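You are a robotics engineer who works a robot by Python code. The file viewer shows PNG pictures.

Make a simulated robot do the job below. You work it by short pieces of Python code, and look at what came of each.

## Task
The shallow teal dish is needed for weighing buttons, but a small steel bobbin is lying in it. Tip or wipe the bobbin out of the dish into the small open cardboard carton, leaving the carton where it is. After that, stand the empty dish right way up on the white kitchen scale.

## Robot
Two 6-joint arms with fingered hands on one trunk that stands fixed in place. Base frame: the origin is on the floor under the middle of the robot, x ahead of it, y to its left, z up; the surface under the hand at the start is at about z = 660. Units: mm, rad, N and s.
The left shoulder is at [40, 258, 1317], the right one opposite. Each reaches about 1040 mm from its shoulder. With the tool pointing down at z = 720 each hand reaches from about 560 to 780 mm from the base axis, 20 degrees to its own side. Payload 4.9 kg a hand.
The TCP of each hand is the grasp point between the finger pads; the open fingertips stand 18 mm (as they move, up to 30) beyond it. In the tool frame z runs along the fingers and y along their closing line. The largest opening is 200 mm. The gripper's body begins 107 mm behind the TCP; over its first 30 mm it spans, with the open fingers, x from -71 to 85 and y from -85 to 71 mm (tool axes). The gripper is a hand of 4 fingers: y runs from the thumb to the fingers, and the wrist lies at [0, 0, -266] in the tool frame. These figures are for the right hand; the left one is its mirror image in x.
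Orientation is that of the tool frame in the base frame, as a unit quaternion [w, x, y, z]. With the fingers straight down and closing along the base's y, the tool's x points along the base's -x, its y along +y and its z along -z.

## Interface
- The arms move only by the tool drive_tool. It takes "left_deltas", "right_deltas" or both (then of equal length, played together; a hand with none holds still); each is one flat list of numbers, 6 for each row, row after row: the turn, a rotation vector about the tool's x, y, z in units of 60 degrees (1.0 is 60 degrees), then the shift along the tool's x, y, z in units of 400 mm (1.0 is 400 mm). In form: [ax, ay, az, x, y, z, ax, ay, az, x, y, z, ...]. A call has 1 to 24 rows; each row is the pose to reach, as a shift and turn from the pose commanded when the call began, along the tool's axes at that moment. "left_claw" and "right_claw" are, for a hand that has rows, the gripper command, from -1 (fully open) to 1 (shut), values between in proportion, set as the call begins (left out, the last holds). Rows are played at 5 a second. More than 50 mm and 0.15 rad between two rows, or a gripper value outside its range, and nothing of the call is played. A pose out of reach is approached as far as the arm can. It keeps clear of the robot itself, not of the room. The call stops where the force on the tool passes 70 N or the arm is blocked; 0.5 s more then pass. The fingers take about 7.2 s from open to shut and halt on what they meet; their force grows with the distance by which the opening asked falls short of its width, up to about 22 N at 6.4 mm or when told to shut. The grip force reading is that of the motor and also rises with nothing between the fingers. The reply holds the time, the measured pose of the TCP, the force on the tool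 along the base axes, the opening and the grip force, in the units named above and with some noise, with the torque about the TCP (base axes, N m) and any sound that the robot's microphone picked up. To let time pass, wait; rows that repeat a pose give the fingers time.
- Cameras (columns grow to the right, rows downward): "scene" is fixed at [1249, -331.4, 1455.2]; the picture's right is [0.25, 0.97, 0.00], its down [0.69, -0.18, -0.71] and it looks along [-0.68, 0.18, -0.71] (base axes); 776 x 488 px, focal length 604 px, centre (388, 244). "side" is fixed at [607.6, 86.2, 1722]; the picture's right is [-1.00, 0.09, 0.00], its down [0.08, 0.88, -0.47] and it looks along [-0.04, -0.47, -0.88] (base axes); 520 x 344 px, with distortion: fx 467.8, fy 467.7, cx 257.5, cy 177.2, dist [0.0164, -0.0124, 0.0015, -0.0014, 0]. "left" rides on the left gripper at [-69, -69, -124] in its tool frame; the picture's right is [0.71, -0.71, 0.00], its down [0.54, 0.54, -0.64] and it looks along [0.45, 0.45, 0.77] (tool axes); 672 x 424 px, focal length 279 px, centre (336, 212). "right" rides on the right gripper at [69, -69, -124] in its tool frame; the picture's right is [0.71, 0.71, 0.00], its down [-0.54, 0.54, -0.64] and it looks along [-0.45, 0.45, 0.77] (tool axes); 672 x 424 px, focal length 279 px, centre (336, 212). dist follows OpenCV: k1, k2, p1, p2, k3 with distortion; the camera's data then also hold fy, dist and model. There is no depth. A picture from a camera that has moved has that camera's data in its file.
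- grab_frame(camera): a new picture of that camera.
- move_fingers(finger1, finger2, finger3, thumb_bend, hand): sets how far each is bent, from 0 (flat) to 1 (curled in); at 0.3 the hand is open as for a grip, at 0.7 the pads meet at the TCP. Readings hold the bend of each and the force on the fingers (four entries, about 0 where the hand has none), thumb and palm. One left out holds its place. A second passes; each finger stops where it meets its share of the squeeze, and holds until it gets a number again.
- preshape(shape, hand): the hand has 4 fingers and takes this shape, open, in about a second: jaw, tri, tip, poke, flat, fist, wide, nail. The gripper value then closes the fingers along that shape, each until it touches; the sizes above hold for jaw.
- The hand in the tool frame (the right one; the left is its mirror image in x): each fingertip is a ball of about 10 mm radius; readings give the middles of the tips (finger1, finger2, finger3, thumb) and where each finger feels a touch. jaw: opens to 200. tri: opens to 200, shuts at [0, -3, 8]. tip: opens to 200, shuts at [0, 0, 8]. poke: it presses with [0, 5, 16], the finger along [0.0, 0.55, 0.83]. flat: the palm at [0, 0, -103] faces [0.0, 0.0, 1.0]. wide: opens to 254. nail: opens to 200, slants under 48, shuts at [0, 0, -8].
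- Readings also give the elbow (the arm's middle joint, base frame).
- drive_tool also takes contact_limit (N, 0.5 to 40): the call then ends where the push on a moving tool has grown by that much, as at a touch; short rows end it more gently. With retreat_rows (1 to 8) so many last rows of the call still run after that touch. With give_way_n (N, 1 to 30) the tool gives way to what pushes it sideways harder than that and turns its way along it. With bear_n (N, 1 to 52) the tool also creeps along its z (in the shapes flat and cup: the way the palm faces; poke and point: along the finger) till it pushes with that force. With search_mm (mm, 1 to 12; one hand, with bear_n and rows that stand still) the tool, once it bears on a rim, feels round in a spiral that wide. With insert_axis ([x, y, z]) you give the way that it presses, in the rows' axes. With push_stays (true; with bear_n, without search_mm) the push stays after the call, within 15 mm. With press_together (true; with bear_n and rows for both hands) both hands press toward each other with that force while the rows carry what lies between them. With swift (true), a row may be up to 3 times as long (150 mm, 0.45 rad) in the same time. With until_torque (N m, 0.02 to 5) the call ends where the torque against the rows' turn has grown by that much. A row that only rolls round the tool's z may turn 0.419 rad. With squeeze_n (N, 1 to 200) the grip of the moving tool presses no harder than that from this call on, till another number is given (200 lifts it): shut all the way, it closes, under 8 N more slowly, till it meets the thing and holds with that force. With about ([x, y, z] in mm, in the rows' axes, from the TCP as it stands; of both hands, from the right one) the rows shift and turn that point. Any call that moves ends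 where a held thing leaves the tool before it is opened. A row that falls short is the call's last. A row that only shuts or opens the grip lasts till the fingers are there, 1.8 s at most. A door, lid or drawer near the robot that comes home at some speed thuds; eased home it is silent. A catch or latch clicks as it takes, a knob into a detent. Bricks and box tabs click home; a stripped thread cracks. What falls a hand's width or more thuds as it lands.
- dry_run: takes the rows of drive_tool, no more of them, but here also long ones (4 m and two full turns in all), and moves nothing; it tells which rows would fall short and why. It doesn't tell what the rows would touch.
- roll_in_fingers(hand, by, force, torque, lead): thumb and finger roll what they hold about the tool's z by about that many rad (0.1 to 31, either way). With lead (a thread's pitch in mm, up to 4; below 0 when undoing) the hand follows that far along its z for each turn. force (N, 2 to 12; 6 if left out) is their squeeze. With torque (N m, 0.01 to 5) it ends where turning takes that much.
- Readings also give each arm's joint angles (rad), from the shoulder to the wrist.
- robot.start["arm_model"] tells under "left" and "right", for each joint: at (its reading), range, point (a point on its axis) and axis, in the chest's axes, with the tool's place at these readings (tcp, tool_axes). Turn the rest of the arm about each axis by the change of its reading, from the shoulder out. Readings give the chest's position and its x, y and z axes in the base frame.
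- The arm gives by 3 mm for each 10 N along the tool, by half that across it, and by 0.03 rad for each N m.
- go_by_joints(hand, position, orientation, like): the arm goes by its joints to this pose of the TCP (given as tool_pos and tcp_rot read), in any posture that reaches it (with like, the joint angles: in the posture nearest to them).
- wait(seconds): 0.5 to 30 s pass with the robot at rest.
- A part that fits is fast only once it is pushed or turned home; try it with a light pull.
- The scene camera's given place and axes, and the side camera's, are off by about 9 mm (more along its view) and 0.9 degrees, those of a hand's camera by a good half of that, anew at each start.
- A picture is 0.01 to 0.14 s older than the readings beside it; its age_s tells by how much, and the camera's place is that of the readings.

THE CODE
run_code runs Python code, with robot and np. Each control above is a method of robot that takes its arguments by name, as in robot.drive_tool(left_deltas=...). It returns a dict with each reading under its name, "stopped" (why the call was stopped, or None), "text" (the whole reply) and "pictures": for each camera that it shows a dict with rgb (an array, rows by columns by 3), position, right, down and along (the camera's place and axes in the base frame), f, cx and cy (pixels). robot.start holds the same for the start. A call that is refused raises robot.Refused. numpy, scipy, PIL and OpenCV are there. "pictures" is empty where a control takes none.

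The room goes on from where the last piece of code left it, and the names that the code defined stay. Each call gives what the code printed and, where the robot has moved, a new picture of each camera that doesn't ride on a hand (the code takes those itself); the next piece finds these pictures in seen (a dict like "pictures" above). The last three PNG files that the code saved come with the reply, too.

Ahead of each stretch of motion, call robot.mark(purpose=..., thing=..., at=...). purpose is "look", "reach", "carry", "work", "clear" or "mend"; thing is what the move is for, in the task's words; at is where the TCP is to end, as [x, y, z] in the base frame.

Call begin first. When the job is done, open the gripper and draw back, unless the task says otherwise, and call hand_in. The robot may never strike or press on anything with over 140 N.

Request:
begin()

```text
The code runs in /workdir/runs/start0.
time: 0.0
left_tool_pos: [737.8, 257.8, 893.6]
left_tcp_rot: [0.001, -0.001, 1.0, 0.0]
left_wrist_force: [0.1, -0.2, 0.3]
left_torque: [0.01, 0.01, 0.01]
left_opening: 200.2
left_finger_force: 0.1
left_shape: jaw
left_bend: [0.3, 0.3, 0.3, 0.3]
left_finger forces: [0.0, 0.0, 0.0, 0.1, 0.0, 0.0]
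left_fingertips: [[-109.8, 0.2, 7.6], [-0.3, 109.9, 8.0], [109.1, -0.2, 7.5], [-0.3, -109.7, 8.3]]
left_joint angles: [0.848, 0.0, 0.0, 0.967, 2.313, 2.285, -2.4]
left_elbow: [342.2, 259.0, 1094.2]
right_tool_pos: [485.6, -553.6, 1018.0]
right_tcp_rot: [0.001, 0.251, 0.968, -0.001]
right_wrist_force: [-0.2, -0.2, 0.3]
right_torque: [-0.01, -0.02, 0.0]
right_opening: 199.9
right_finger_force: 0.0
right_shape: jaw
right_bend: [0.3, 0.3, 0.3, 0.3]
right_finger forces: [0.0, 0.1, 0.0, 0.0, 0.0, 0.0]
right_fingertips: [[109.4, 0.5, 7.5], [-0.5, 109.4, 7.8], [-108.9, -0.1, 8.2], [-0.2, -110.3, 8.3]]
right_joint angles: [-0.37, 1.986, 0.0, 1.778, -1.613, 1.326, 1.92]
right_elbow: [126.3, -598.4, 1445.9]
chest position: [1.5, 0.0, 1316.9]
chest axes: [[1.0, 0.0, 0.0], [0.0, 1.0, 0.0], [0.0, 0.0, 1.0]]
at 0 s; pictures: scene, side
```

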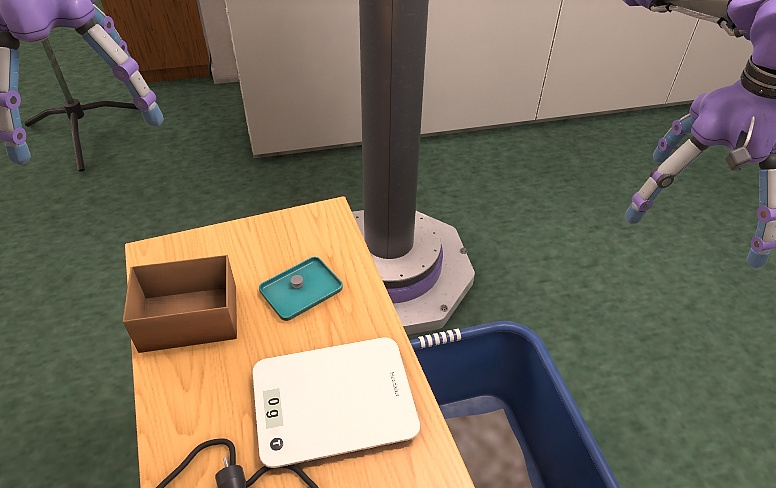

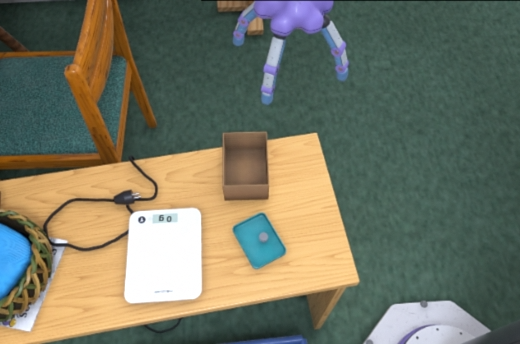

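```python
import numpy as np, cv2
from PIL import Image
s=robot.start
print(s.keys())
print(s['arm_model'])
P={}
for c in ['scene','side','right','left']:
    r=robot.grab_frame(camera=c)
    p=r['pictures'][c]; P[c]=p
    print(c,{k:v for k,v in p.items() if k!='rgb'})
def crop(p,box,k,name):
    im=Image.fromarray(p['rgb']).crop(box); im=im.resize((im.width*k,im.height*k),Image.BICUBIC); im.save(name)
crop(P['scene'],(110,230,360,360),5,'a.png')
crop(P['side'],(200,120,310,280),6,'b.png')
crop(P['right'],(0,0,672,424),2,'c.png')
```

```text
dict_keys(['stopped', 'text', 'time', 'left_tool_pos', 'left_tcp_rot', 'left_wrist_force', 'left_torque', 'left_opening', 'left_finger_force', 'left_shape', 'left_bend', 'left_finger forces', 'left_fingertips', 'left_joint angles', 'left_elbow', 'right_tool_pos', 'right_tcp_rot', 'right_wrist_force', 'right_torque', 'right_opening', 'right_finger_force', 'right_shape', 'right_bend', 'right_finger forces', 'right_fingertips', 'right_joint angles', 'right_elbow', 'chest position', 'chest axes', 'pictures', 'arm_model'])
{'left': {'at': [0.84875, 0.0007, 0.0, 0.96674, 2.31326, 2.28464, -2.39965], 'range': [[-1.15192, 2.96706], [-0.40143, 2.56563], [0.0, 0.0], [0.03491, 2.51327], [-2.86234, 2.86234], [-2.86234, 2.86234], [-3.00197, 3.00197]], 'point': [[40.0, 181.7, 0.0], [40.0, 258.1, 0.0], [124.0, 258.2, -74.0], [341.7, 258.3, -222.1], [473.1, 258.4, -223.0], [735.6, 258.5, -157.5], [735.7, 258.4, -212.5]], 'axis': [[0.0, -1.0, 0.0], [0.661, 0.0, 0.7504], [0.0, 0.0, 0.0], [0.0005, -1.0, -0.0004], [-0.9702, -0.0004, -0.2423], [-0.6401, 0.585, 0.4981], [-0.0015, 0.0019, 1.0]], 'slides': [False, False, False, False, False, False, False], 'tcp': [736.0, 258.0, -423.2], 'tool_axes': [[-1.0, -0.0018, -0.0015], [-0.0018, 1.0, -0.0019], [0.0015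, -0.0019, -1.0]]}, 'right': {'at': [-0.37053, 1.98549, 0.0, 1.77919, -1.61268, 1.32593, 1.92004], 'range': [[-1.15192, 2.96706], [-0.40143, 2.56563], [0.0, 0.0], [0.03491, 2.51327], [-2.86234, 2.86234], [-2.86234, 2.86234], [-3.00197, 3.00197]], 'point': [[40.0, -181.7, 0.0], [40.0, -258.1, 0.0], [56.3, -360.6, 42.0], [125.0, -599.7, 128.3], [248.2, -604.9, 82.9], [486.8, -553.7, -34.0], [486.8, -553.7, -89.0]], 'axis': [[0.0, -1.0, 0.0], [-0.9321, 0.0, 0.3621], [0.0, 0.0, 0.0], [0.3314, 0.4029, 0.8531], [0.8818, 0.1893, -0.4319], [0.1388, 0.8548, -0.5001], [-0.0001, 0.0002, -1.0]], 'slides': [False, False, False, False, False, False, False], 'tcp': [486.8, -553.6, -299.7], 'tool_axes': [[-0.8726, 0.4884, 0.0001], [0.4884, 0.8726, 0.0001], [-0.0001, 0.0002, -1.0]]}}
scene {'position': array([1249. , -331.4, 1455.2]), 'right': array([0.2531, 0.9674, 0.    ]), 'down': array([ 0.6851, -0.1792, -0.7061]), 'along': array([-0.6831,  0.1787, -0.7082]), 'f': 603.6, 'cx': 388.0, 'cy': 244.0, 'age_s': 0.091}
side {'position': array([ 607.6,   86.2, 1722. ]), 'right': array([-0.9958,  0.0916,  0.    ]), 'down': array([ 0.0807,  0.8777, -0.4724]), 'along': array([-0.0433, -0.4704, -0.8814]), 'f': 467.8, 'cx': 257.5, 'cy': 177.2, 'fy': 467.7, 'dist': array([ 0.0164, -0.0124,  0.0015, -0.0014,  0.    ]), 'model': 'radial', 'age_s': 0.096}
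right {'position': array([ 391.1, -579.6, 1141.1]), 'right': array([-2.722e-01,  9.622e-01, -3.000e-04]), 'down': array([0.7369, 0.2087, 0.643 ]), 'along': array([ 0.6188,  0.1748, -0.7658]), 'f': 279.1, 'cx': 336.0, 'cy': 212.0, 'age_s': 0.026}
left {'position': array([ 805.3,  189.5, 1016.1]), 'right': array([-0.706 , -0.7082,  0.0016]), 'down': array([-0.5431,  0.5428,  0.6407]), 'along': array([-0.4546,  0.4514, -0.7678]), 'f': 279.1, 'cx': 336.0, 'cy': 212.0, 'age_s': 0.032}
at 0 s; pictures: a.png, b.png, c.png
```

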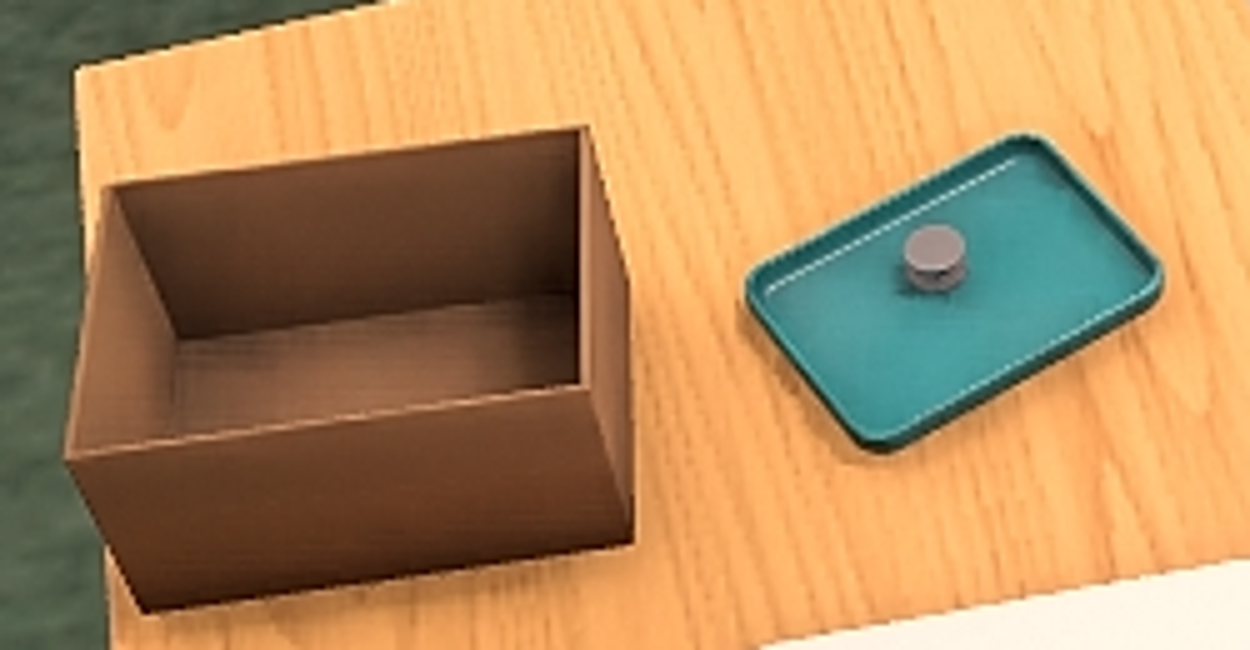

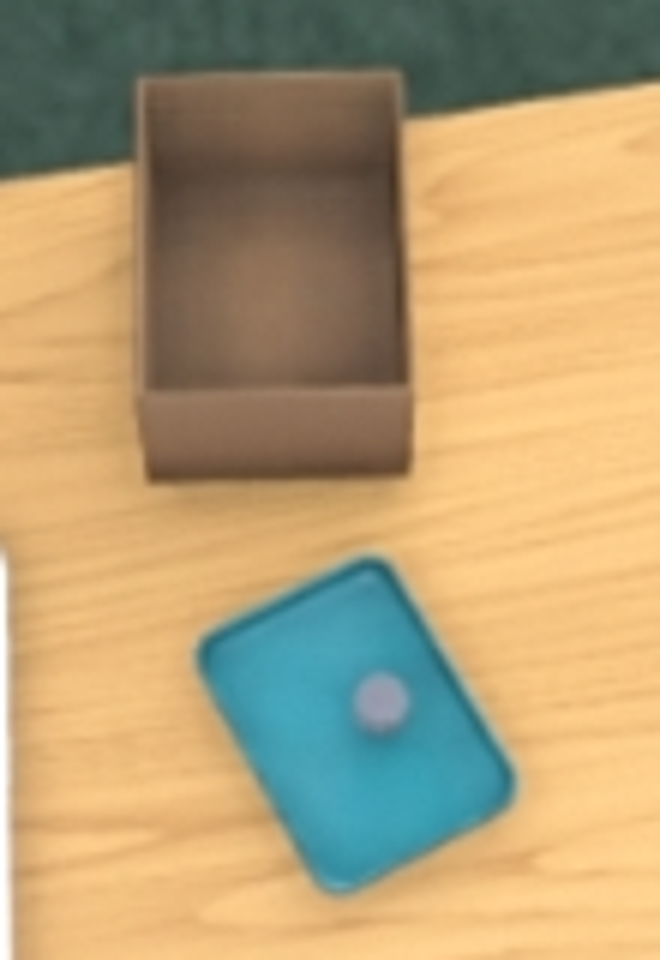

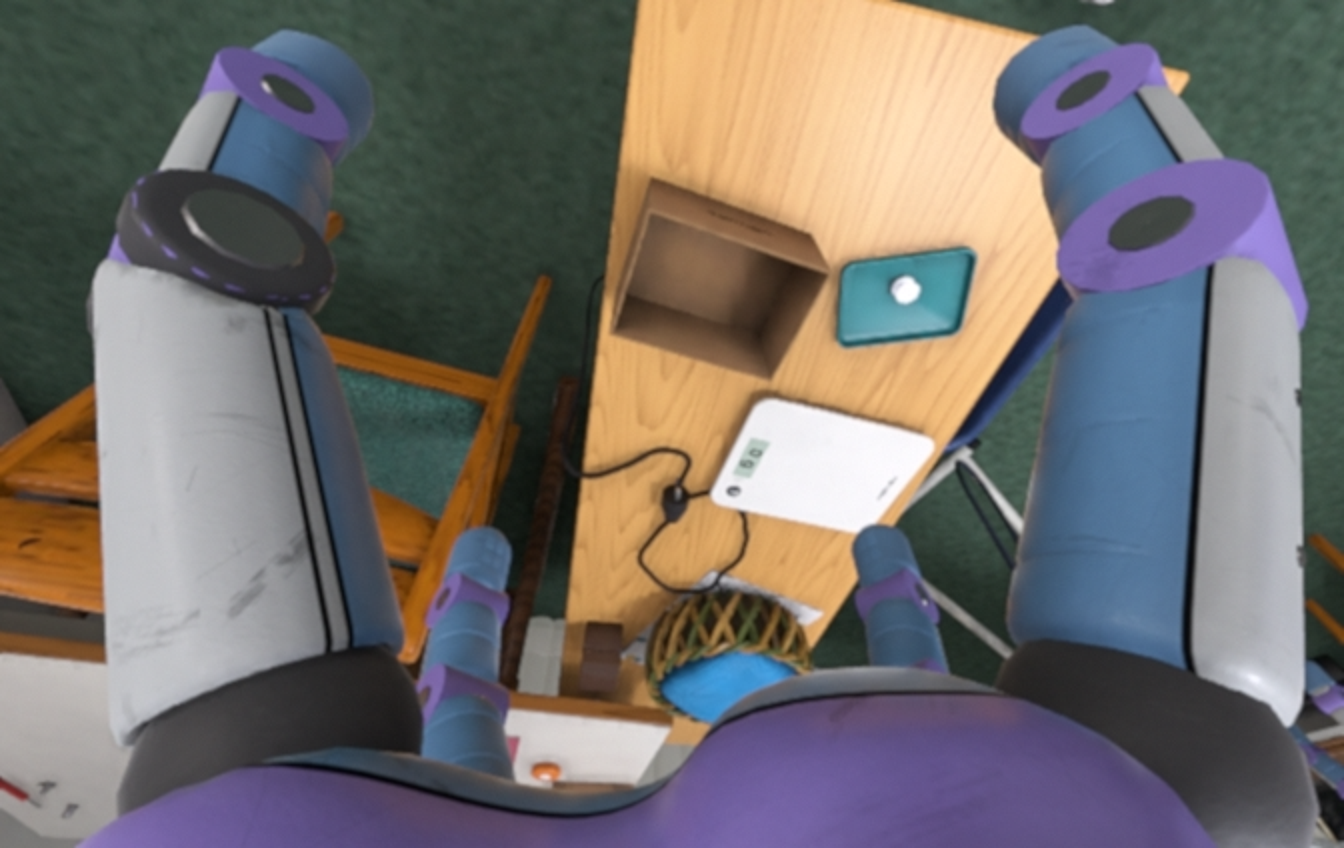

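```python
def ray(p,uv):
    u,v=uv
    if 'dist' in p:
        K=np.array([[p['f'],0,p['cx']],[0,p['fy'],p['cy']],[0,0,1]])
        x,y=cv2.undistortPoints(np.array([[[u,v]]],float),K,np.array(p['dist'])).ravel()
    else: x,y=(u-p['cx'])/p['f'],(v-p['cy'])/p['f']
    d=x*np.array(p['right'])+y*np.array(p['down'])+np.array(p['along'])
    return np.array(p['position'],float),d/np.linalg.norm(d)
def onz(p,uv,z):
    o,d=ray(p,uv); return o+d*(z-o[2])/d[2]
def tri(lst):
    A=np.zeros((3,3));b=np.zeros(3);R=[]
    for p,uv in lst:
        o,d=ray(p,uv);M=np.eye(3)-np.outer(d,d);A+=M;b+=M@o;R.append((M,o))
    x=np.linalg.solve(A,b)
    return x.round(1),[round(float(np.linalg.norm(M@(x-o))),1) for M,o in R]
def proj(p,X):
    X=np.atleast_2d(X)-np.array(p['position'])
    c=np.stack([X@np.array(p['right']),X@np.array(p['down']),X@np.array(p['along'])],1)
    if 'dist' in p:
        K=np.array([[p['f'],0,p['cx']],[0,p['fy'],p['cy']],[0,0,1]])
        return cv2.projectPoints(c,np.zeros(3),np.zeros(3),K,np.array(p['dist']))[0].reshape(-1,2)
    return c[:,:2]/c[:,2:]*p['f']+[p['cx'],p['cy']]
sc=lambda u,v:(P['scene'],(110+u/5-.5,230+v/5-.5))
sd=lambda u,v:(P['side'],(200+u/6-.5,120+v/6-.5))
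rt=lambda u,v:(P['right'],(u/2-.5,v/2-.5))
F={'cart_A(-x,-y)':[sc(107,187),sd(402,73),rt(645,209)],
'cart_B(-x,+y)':[sc(587,126),sd(412,386),rt(828,272)],
'cart_C(+x,+y)':[sc(587,387),sd(139,391),rt(774,377)],
'cart_D(+x,-y)':[sc(67,460),sd(139,76),rt(613,333)],
'bob':[sc(935,247),sd(381,698),rt(906,291)],
'dish1':[sc(748,285),sd(378,556),rt(843,266)],
'dish2':[sc(1022,134),sd(515,790),rt(975,250)],
'dish3':[sc(1163,275),sd(334,892),rt(958,330)],
'dish4':[sc(876,443),sd(197,650),rt(840,345)],
}
for k,v in F.items(): print(k,tri(v),tri(v[:2]),tri([v[0],v[2]]))
print('table corner',tri([(P['scene'],(125,243)),(P['side'],(317,133))]),tri([(P['scene'],(345,196)),(P['side'],(359,282)),rt(1189,72)]))
crop(P['scene'],(230,320,440,488),5,'a.png')
crop(P['side'],(110,195,220,315),7,'b.png')
crop(P['right'],(295,80,505,280),5,'c.png')
```

```text
cart_A(-x,-y) (array([ 523.8, -559.6,  754.3]), [2.9, 3.9, 2.5]) (array([ 525.5, -556.6,  757.8]), [2.8, 2.8]) (array([ 522.3, -561. ,  756.7]), [1.3, 1.3])
cart_B(-x,+y) (array([ 533.3, -414.7,  750.5]), [5.3, 3.9, 4.9]) (array([ 536.7, -409.9,  758.8]), [1.6, 1.6]) (array([ 531. , -416.1,  751.8]), [4.5, 4.5])
cart_C(+x,+y) (array([ 637.8, -420.5,  748.1]), [2.4, 5.1, 3.8]) (array([ 642.1, -418.3,  755.9]), [1.0, 1.0]) (array([ 633.9, -420.6,  747.1]), [0.3, 0.3])
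cart_D(+x,-y) (array([ 630.2, -565.3,  752.4]), [3.1, 4.2, 4.3]) (array([ 633.6, -564.5,  757.3]), [2.1, 2.1]) (array([ 626.9, -565.7,  752.1]), [2.7, 2.7])
bob (array([ 554.6, -312.2,  684.7]), [6.0, 4.0, 5.5]) (array([ 557.8, -308. ,  694.6]), [1.7, 1.7]) (array([ 552.3, -313.7,  685.8]), [5.2, 5.2])
dish1 (array([ 550. , -375.4,  679.5]), [5.3, 3.8, 5.1]) (array([ 552.9, -371. ,  688. ]), [1.7, 1.7]) (array([ 548. , -376.9,  680.9]), [4.6, 4.6])
dish2 (array([ 505.9, -272.9,  679.9]), [6.1, 4.9, 5.4]) (array([ 509.3, -269.2,  689.5]), [3.1, 3.1]) (array([ 503.8, -275.4,  682.1]), [4.9, 4.9])
dish3 (array([ 579.8, -238.5,  676.8]), [5.9, 3.9, 5.4]) (array([ 582.6, -235.2,  686.6]), [1.9, 1.9]) (array([ 577.6, -240.1,  677.8]), [5.2, 5.2])
dish4 (array([ 625.5, -341.7,  677.6]), [4.1, 3.7, 3.7]) (array([ 628. , -338.5,  685.2]), [1.8, 1.8]) (array([ 623.2, -342.9,  678.5]), [3.2, 3.2])
table corner (array([ 385.2, -591.8,  682.9]), [4.6, 4.6]) (array([ 347.1, -188.3,  664.9]), [10.8, 2.9, 10.5])
at 0 s; pictures: a.png, b.png, c.png
```

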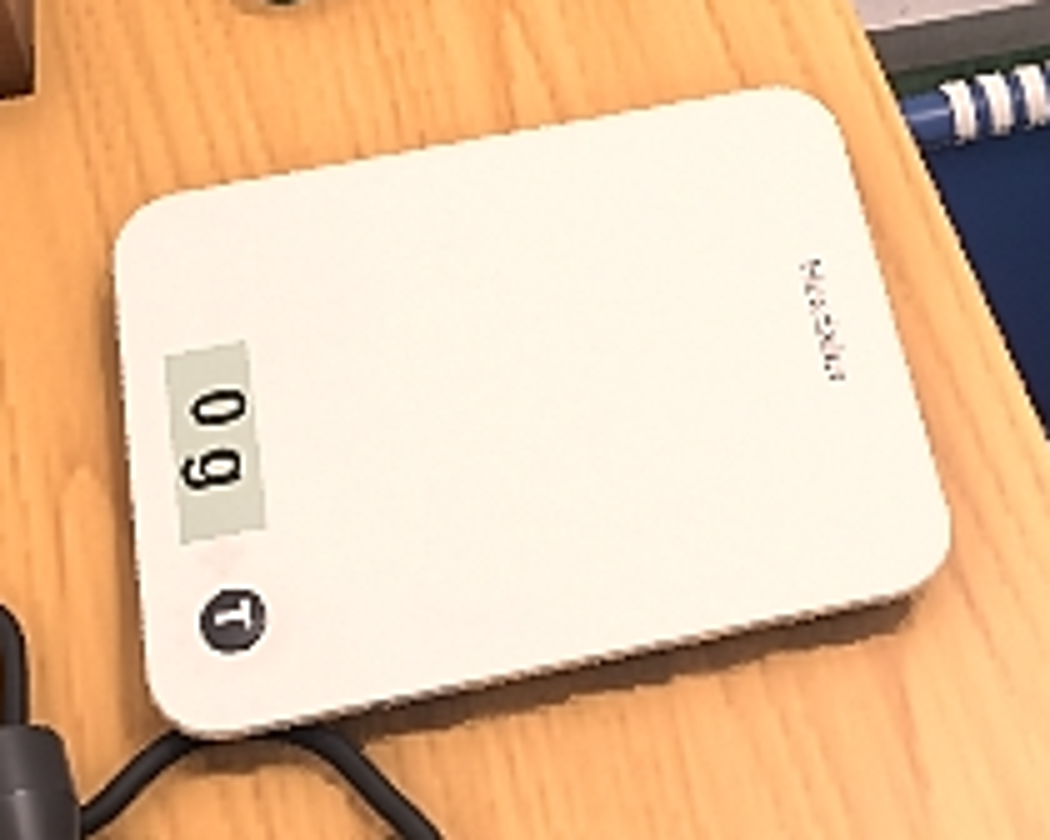

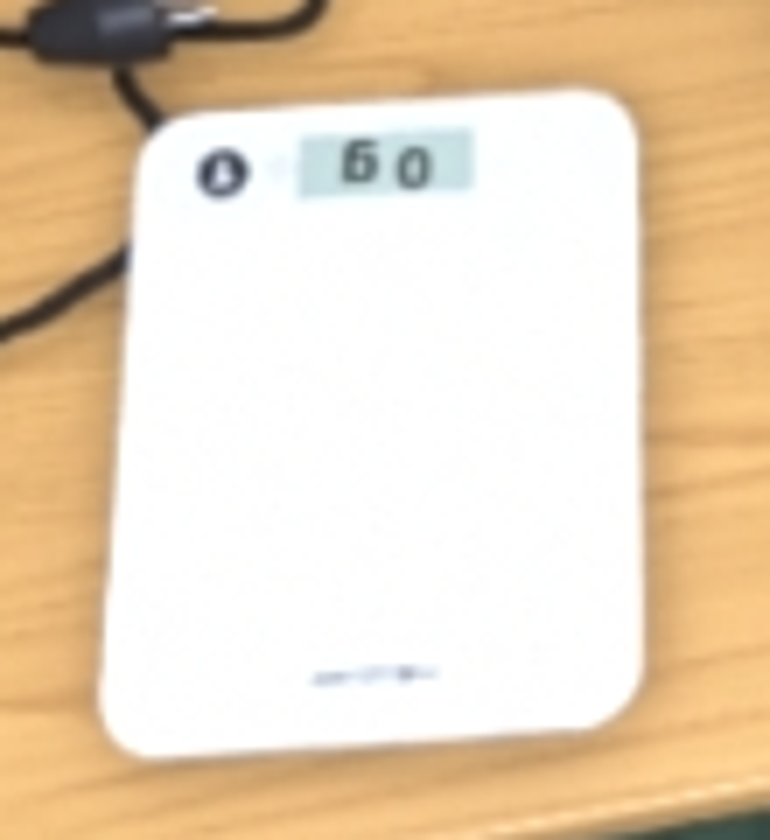

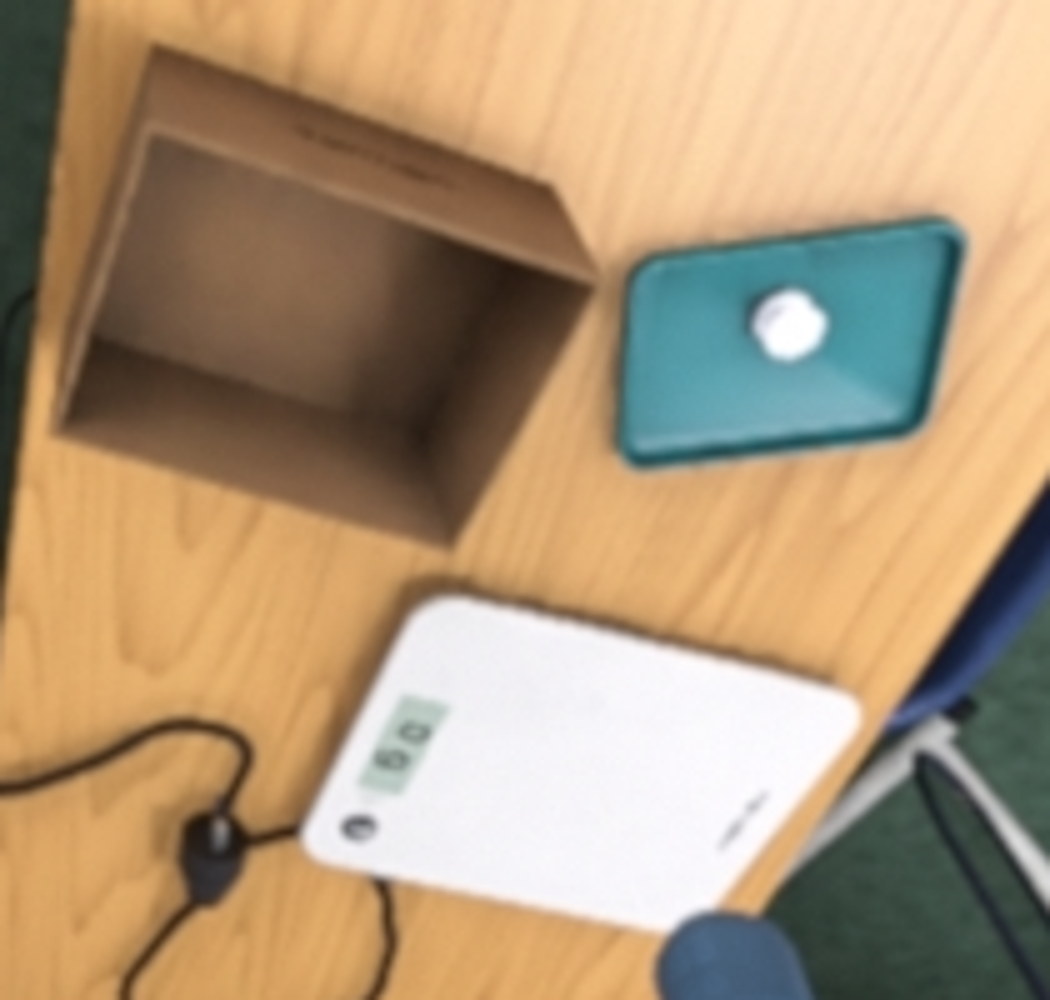

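```python
def avg(c,n=6):
    fr=[robot.grab_frame(camera=c)['pictures'][c] for i in range(n)]
    p=dict(fr[0]); p['rgb']=np.mean([f['rgb'] for f in fr],0).round().astype(np.uint8)
    for k in ['position','right','down','along']: p[k]=np.mean([f[k] for f in fr],0)
    return p
for c in ['scene','side','right']: P[c]=avg(c)
from scipy.spatial.transform import Rotation as Rot
def Rq(q): return Rot.from_quat([q[1],q[2],q[3],q[0]]).as_matrix()
def tips(r,h='right'): return np.array(r[h+'_tool_pos'])+np.array(r[h+'_fingertips'])@Rq(r[h+'_tcp_rot']).T
from PIL import ImageDraw
def cropm(p,box,k,pts=None,lines=None):
    im=Image.fromarray(p['rgb']).crop(box); im=im.resize((im.width*k,im.height*k),Image.BICUBIC)
    d=ImageDraw.Draw(im)
    if pts is not None:
        for u,v in (proj(p,pts)+.5-box[:2])*k: d.ellipse([u-3,v-3,u+3,v+3],outline='red')
    if lines is not None:
        for L in lines: d.line([tuple(x) for x in (proj(p,L)+.5-box[:2])*k],fill='red')
    return im
T=np.vstack([tips(s),tips(s,'left')])
cropm(P['scene'],(0,60,200,180),6,T).save('a.png')
cropm(P['scene'],(600,120,776,280),6,T).save('b.png')
cropm(P['side'],(220,0,370,120),7,T).save('c.png')
print(proj(P['scene'],T),proj(P['side'],T),proj(P['right'],T[:4]))
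```

```text
[[124.51625376  75.07683288]
 [153.2529399  128.14567958]
 [ 24.28724377 165.31238814]
 [  7.1902511  104.98326576]
 [749.62407579 260.28201977]
 [764.24578626 193.61710765]
 [655.17677651 160.80816941]
 [628.98662025 219.96280341]] [[340.88739642  76.87951954]
 [267.10121812  99.65370563]
 [239.44164395  42.96652185]
 [308.5456477   22.83431873]
 [ 93.73230641 590.85466122]
 [175.09602037 690.28872458]
 [253.19802794 571.01152802]
 [173.69217756 486.04527253]] [[524.80387075  44.4967077 ]
 [436.12233315 277.70765166]
 [234.32659391 277.33085446]
 [141.91642143  42.90694704]]
at 0 s; pictures: a.png, b.png, c.png
```

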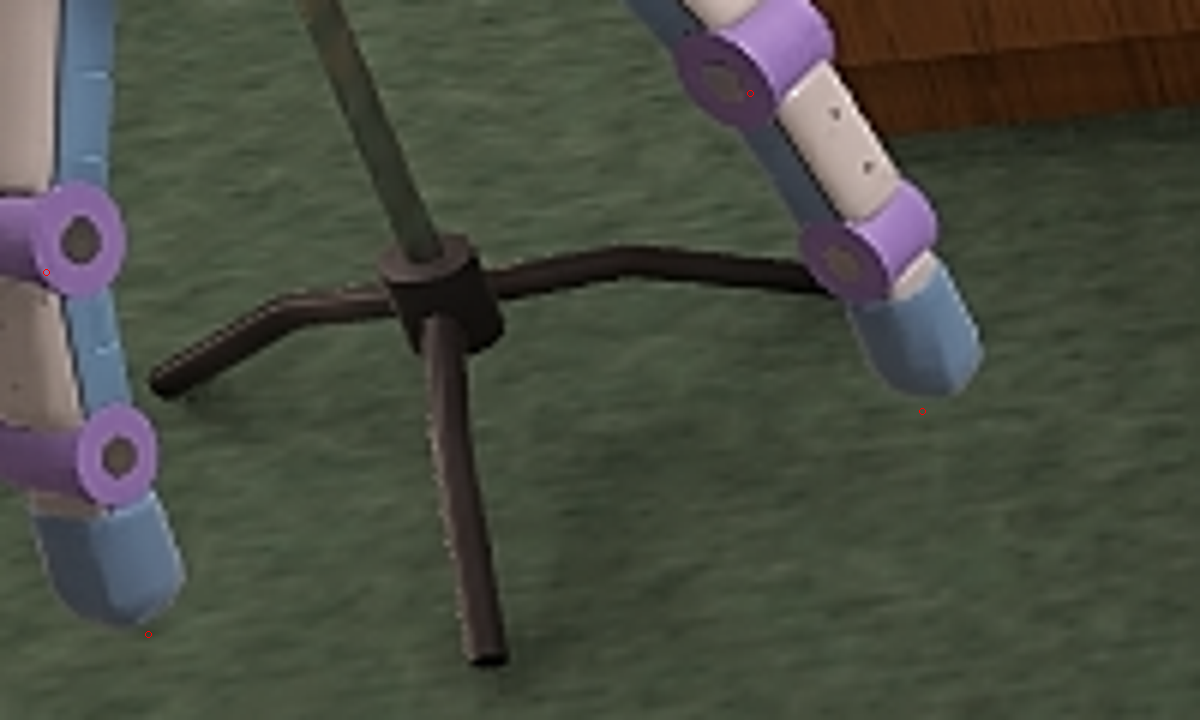

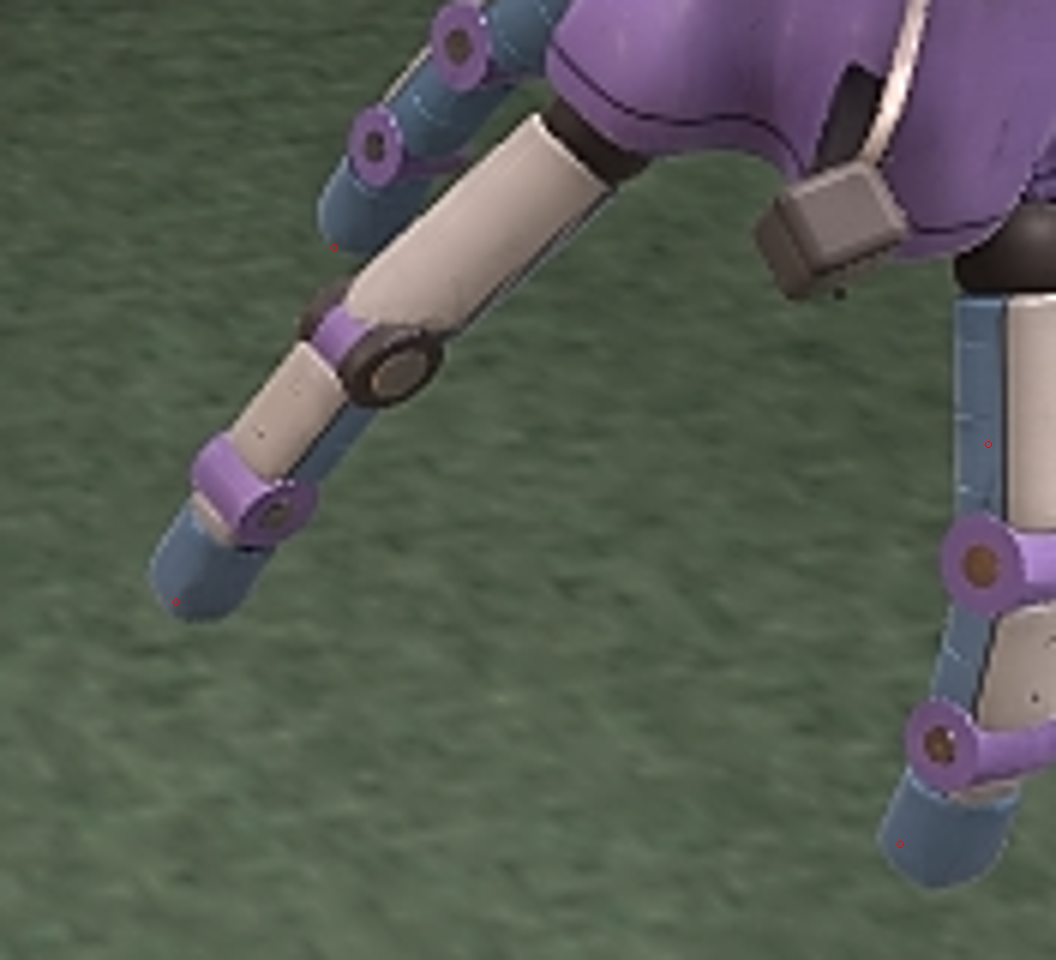

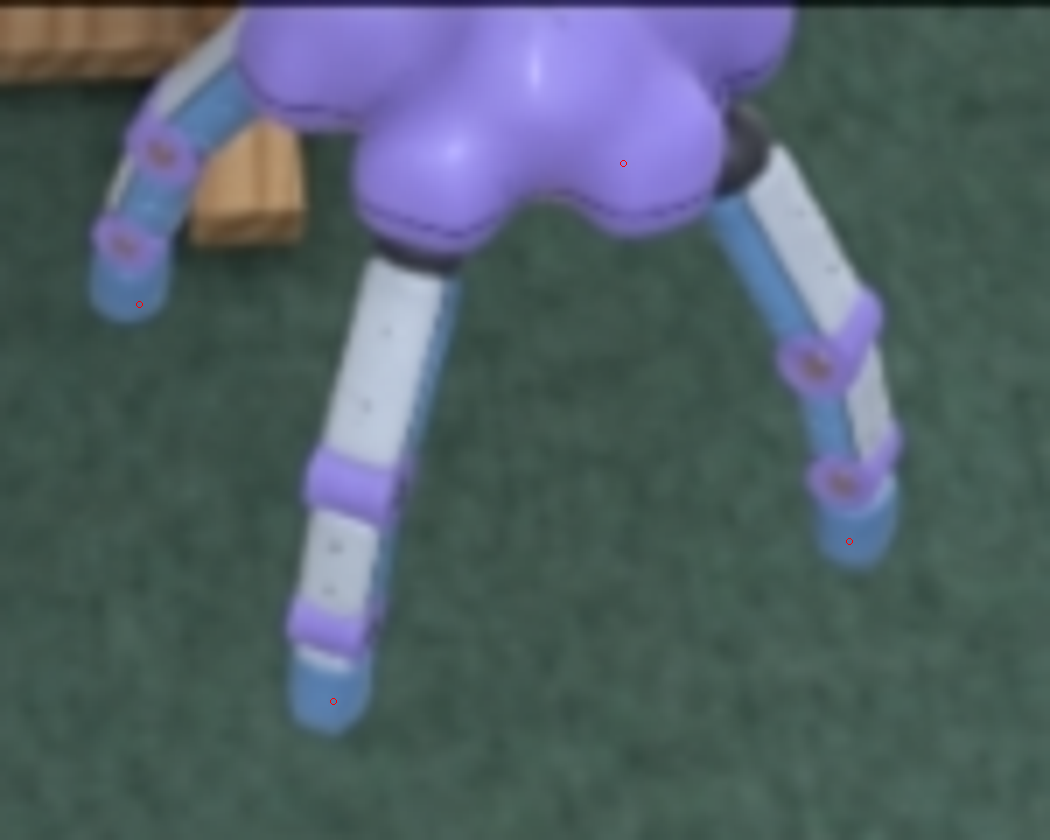

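```python
from scipy.optimize import least_squares
def U(box0,k): return lambda u,v:(box0[0]+u/k-.5,box0[1]+v/k-.5)
s1=U((110,230),5); s2=U((230,320),5); s3=U((0,60),6); s4=U((600,120),6)
d1=U((200,120),6); d2=U((110,195),7); d3=U((220,0),7)
r1=U((295,80),5); r0=U((0,0),2)
obs={
'cA':{'scene':s1(107,187),'side':d1(402,73),'right':r1(147,126)},
'cB':{'scene':s1(587,126),'side':d1(412,386),'right':r1(598,283)},
'cC':{'scene':s1(587,387),'side':d1(139,391),'right':r1(452,548)},
'cD':{'scene':s1(67,460),'side':d1(139,76),'right':r1(55,432)},
'cCb':{'scene':s1(634,542),'side':d1(148,482)},
'cBb':{'side':d1(411,474),'right':r1(553,186)},
'bob':{'scene':s1(935,247),'side':d1(381,698),'right':r1(791,326)},
'T':{'scene':s2(233,621),'side':d2(222,173),'right':r1(359,828)},
'l1':{'scene':s2(164,355),'side':d2(473,128),'right':r1(403,695)},
'l2':{'scene':s2(247,341),'side':d2(473,190),'right':r1(450,704)},
'l3':{'scene':s2(267,528),'side':d2(298,198),'right':r1(403,795)},
'l4':{'scene':s2(181,544),'side':d2(300,136),'right':r1(357,786)},
'logo':{'scene':s2(823,320),'side':d2(375,675),'right':r1(743,821)},
'tc1':{'scene':s1(75,68),'side':(316.5,132.5)},
'tc2':{'scene':(345,196),'side':(359,282),'right':r0(1189,72)},
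}
known=[('scene',T[1],s3(925,343)),('scene',T[2],s3(117,562)),('scene',T[4],s4(943,828)),('scene',T[6],s4(362,210)),('scene',T[7],s4(200,572)),
('side',T[0],d3(856,533)),('side',T[1],d3(329,697)),('side',T[2],d3(128,287)),
('right',T[1],r0(882,553)),('right',T[2],r0(481,556))]
cams=['scene','side','right']
def adj(p,x):
    q=dict(p); R=Rot.from_rotvec(x[3:]).as_matrix()
    q['position']=np.array(p['position'])+x[:3]
    for k in ['right','down','along']: q[k]=R@np.array(p[k])
    return q
names=list(obs)
X0=np.concatenate([np.zeros(18)]+[tri([(P[c],uv) for c,uv in obs[n].items()])[0] for n in names])
def res(x):
    C={c:adj(P[c],x[6*i:6*i+6]) for i,c in enumerate(cams)}
    r=[]
    for i,c in enumerate(cams):
        k=.55 if c=='right' else 1
        r+=list(x[6*i:6*i+3]/(6*k))+list(x[6*i+3:6*i+6]/(.01*k))
    pt={n:x[18+3*j:21+3*j] for j,n in enumerate(names)}
    for n in names:
        for c,uv in obs[n].items(): r+=list((proj(C[c],pt[n])[0]-uv)/.5)
    for c,X,uv in known: r+=list((proj(C[c],X)[0]-uv)/1.2)
    for g in (['cA','cB','cC','cD'],['l1','l2','l3','l4','logo'],['tc1','tc2','cCb','cBb']):
        z=np.array([pt[n][2] for n in g]); r+=list((z-z.mean())/.5)
    return np.array(r)
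o=least_squares(res,X0,x_scale='jac')
print(o.cost,o.x[:18].reshape(3,6).round(4))
C={c:adj(P[c],o.x[6*i:6*i+6]) for i,c in enumerate(cams)}
pt={n:o.x[18+3*j:21+3*j] for j,n in enumerate(names)}
for n in names: print(n,pt[n].round(1))
cropm(P['scene'],(250,248,352,328),12).save('a.png')
cropm(P['side'],(225,205,295,275),12).save('b.png')
cropm(P['right'],(410,115,496,180),12).save('c.png')
```

```text
31.594488960916838 [[-8.8875e+00  5.0380e-01 -6.9927e+00  4.6000e-03 -1.5600e-02  7.9000e-03]
 [ 6.0690e-01 -4.5248e+00 -3.4216e+00  5.9000e-03  1.8000e-03 -2.0000e-04]
 [-7.1490e-01 -3.9325e+00  4.8308e+00  5.9000e-03  1.1800e-02 -9.1000e-03]]
cA [ 525.2 -561.4  736.8]
cB [ 535.2 -414.1  736.9]
cC [ 641.6 -421.   736.7]
cD [ 632.6 -568.3  736.6]
cCb [ 641.7 -420.5  656.1]
cBb [ 534.4 -413.2  656.1]
bob [ 555.7 -311.   672.3]
T [ 843.4 -379.2  676.1]
l1 [ 757.7 -388.6  675.6]
l2 [ 758.4 -365.3  675.3]
l3 [ 817.9 -366.9  675.4]
l4 [ 817.3 -390.3  675.5]
logo [ 791.6 -201.4  675.4]
tc1 [ 381.5 -601.1  655.9]
tc2 [ 346.9 -186.7  655.4]
at 0 s; pictures: a.png, b.png, c.png
```

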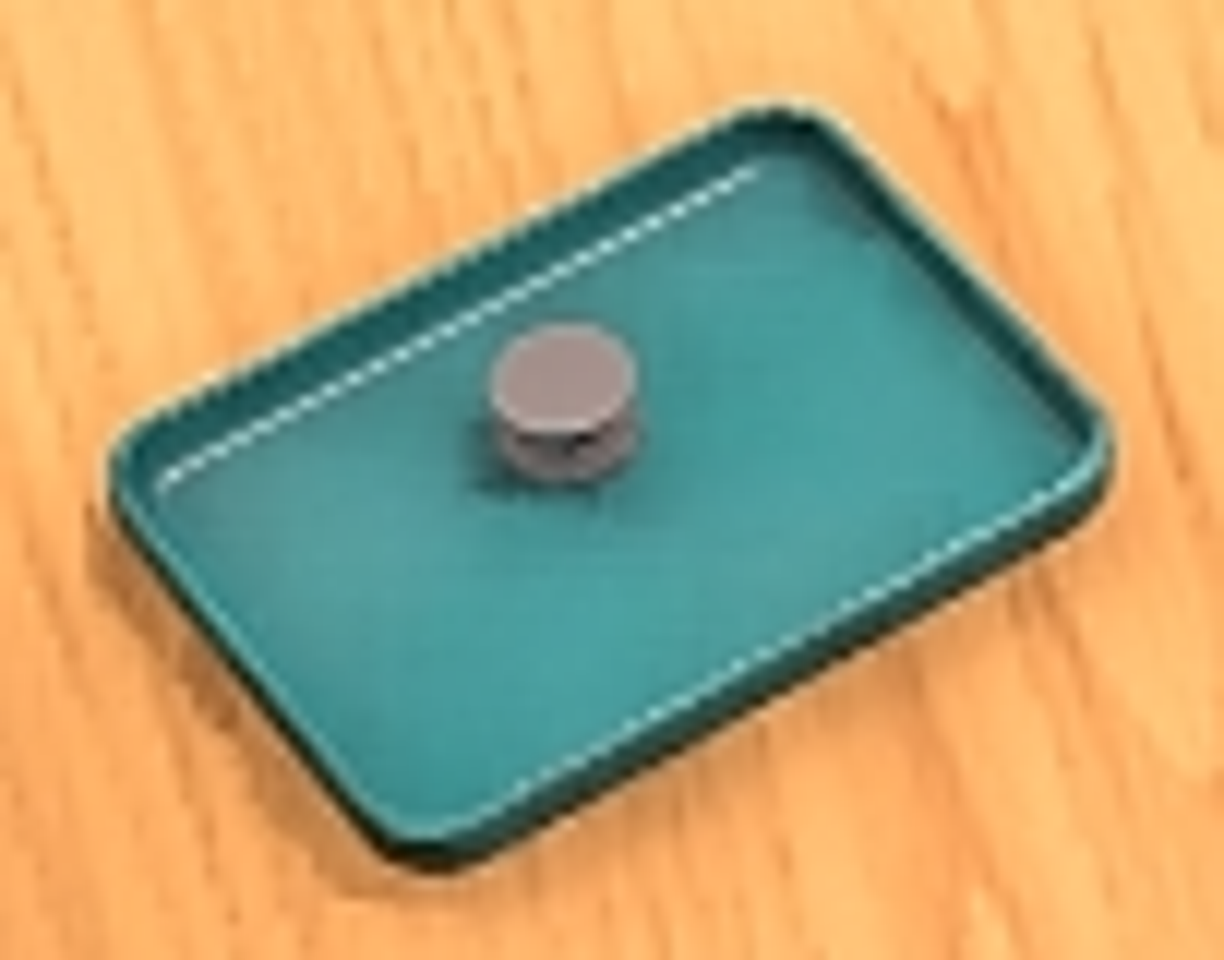

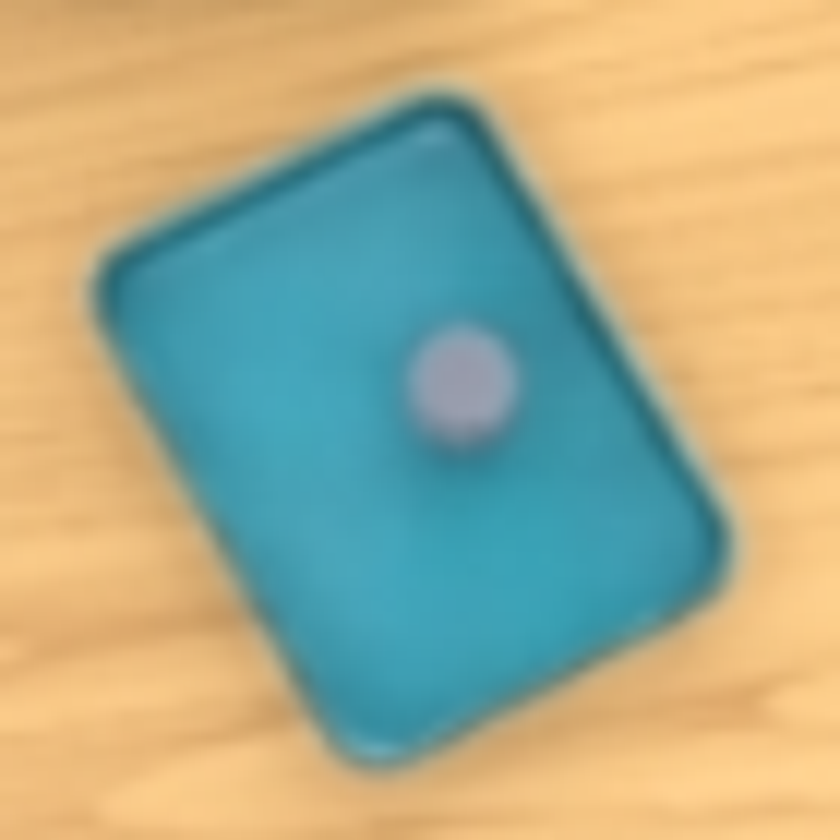

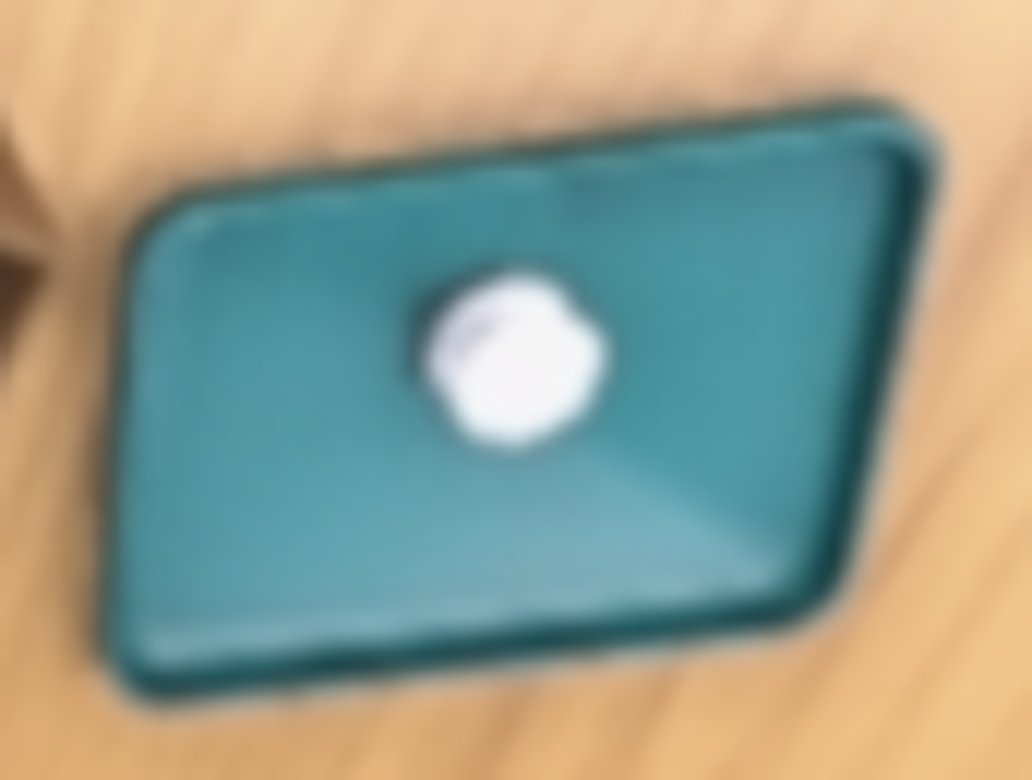

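```python
from scipy.spatial import ConvexHull
def rr(cx,cy,a,L,W,r,z,n=6):
    pts=[]
    for k,(sx,sy) in enumerate([(1,1),(-1,1),(-1,-1),(1,-1)]):
        for t in np.linspace(0,np.pi/2,n)+k*np.pi/2:
            pts.append([sx*(L/2-r)+r*np.cos(t),sy*(W/2-r)+r*np.sin(t)])
    pts=np.array(pts+[pts[0]])@np.array([[np.cos(a),np.sin(a)],[-np.sin(a),np.cos(a)]])+[cx,cy]
    return np.c_[pts,np.full(len(pts),z)]
def sil(p,box,k=6,th=None):
    im=np.array(Image.fromarray(p['rgb']).crop(box).resize(((box[2]-box[0])*k,(box[3]-box[1])*k),Image.BICUBIC)).astype(float)
    f=im[...,0]-im[...,2]
    m=((f<th)).astype(np.uint8)
    cs,_=cv2.findContours(m,cv2.RETR_EXTERNAL,cv2.CHAIN_APPROX_NONE)
    c=max(cs,key=cv2.contourArea).reshape(-1,2)[::8]
    return (c+.5)/k-.5+box[:2]
B={'scene':(250,248,352,328),'side':(225,205,295,275),'right':(415,115,496,180)}
S={c:sil(P[c],B[c],th={'scene':55,'side':35,'right':30}[c]) for c in cams}
def dres(x,S=S,C=C,zt=656):
    cx,cy,a,L,W,r,h,f=x
    M=np.vstack([rr(cx,cy,a,L,W,r,zt+h),rr(cx,cy,a,L-2*f,W-2*f,max(r-f,1),zt)])
    out=[]
    for c in S:
        e=ConvexHull(proj(C[c],M)).equations
        out+=list((S[c]@e[:,:2].T+e[:,2]).max(1))
    return np.array(out)
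od=least_squares(dres,[567,-305,np.radians(113),120,88,10,13,2],x_scale=[1,1,.01,1,1,1,1,1],loss='soft_l1',f_scale=.4)
D=od.x; print(D.round(2),np.degrees(D[2]),np.std(od.fun))
Ls=[rr(*D[:6],656+D[6]),rr(*D[:3],D[3]-2*D[7],D[4]-2*D[7],D[5]-D[7],656)]
cropm(C['scene'],B['scene'],10,lines=Ls).save('a.png')
cropm(C['side'],B['side'],10,lines=Ls).save('b.png')
cropm(C['right'],B['right'],10,lines=Ls).save('c.png')
for uv in [(110,205),(825,78),(962,583),(155,745)]: print('scale',onz(C['scene'],s2(*uv),675.4).round(1))
for uv in [(140,488),(476,488)]: print('table',onz(C['scene'],uv,656).round(1))
AM=s['arm_model']['right']; chest=np.array([0,0,1317.])
def fk(q,full=False):
    R=np.eye(3);t=np.zeros(3);J=[]
    for i in range(7):
        a=np.array(AM['axis'][i]);p=np.array(AM['point'][i])
        J.append(R@p+t+chest)
        if np.linalg.norm(a)<.5: continue
        Ri=Rot.from_rotvec(a/np.linalg.norm(a)*(q[i]-AM['at'][i])).as_matrix()
        t=t+R@(p-Ri@p); R=R@Ri
    pos=R@np.array(AM['tcp'])+t+chest; Rt=R@np.array(AM['tool_axes']).T
    return (pos,Rt,np.array(J)) if full else (pos,Rt)
idx=[0,1,3,4,5,6]; lo=np.array(AM['range'])[idx,0]; hi=np.array(AM['range'])[idx,1]
def ik(pos,R,q0):
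    def f(x):
        q=np.zeros(7);q[idx]=x;p,Rr=fk(q)
        return np.r_[p-pos,300*Rot.from_matrix(Rr@R.T).as_rotvec()]
    o=least_squares(f,np.clip(np.array(q0)[idx],lo+1e-4,hi-1e-4),bounds=(lo,hi),max_nfev=40)
    q=np.zeros(7);q[idx]=o.x
    return q,np.linalg.norm(o.fun)
print(fk(s['right_joint angles'],True))
```

```text
[ 567.42 -305.93    1.97  122.86   93.37   15.38   10.75    5.03] 113.07578068760783 0.23615305689294336
scale [ 702.5 -399.2  675.4]
scale [ 709.1 -179.4  675.4]
scale [ 879.9 -185.4  675.4]
scale [ 872.3 -403.2  675.4]
table [ 851.2 -560.4  656. ]
table [ 957.8 -133.2  656. ]
(array([ 487.26513679, -554.26840473, 1017.83326289]), array([[-8.72263343e-01,  4.89000038e-01,  9.10063654e-04],
       [ 4.88999177e-01,  8.72263797e-01, -9.42321175e-04],
       [-1.33955056e-03, -4.02611820e-04, -9.99999167e-01]]), array([[  40.        , -181.7       , 1317.        ],
       [  40.        , -258.1       , 1317.        ],
       [  56.29663923, -360.57701011, 1359.05736497],
       [ 124.99498184, -599.62326564, 1445.50743983],
       [ 248.23638079, -604.96503968, 1400.23644433],
       [ 486.99673109, -554.06487148, 1283.53306819],
       [ 487.05227658, -554.12770313, 1228.53313212]]))
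at 0 s; pictures: a.png, b.png, c.png
```

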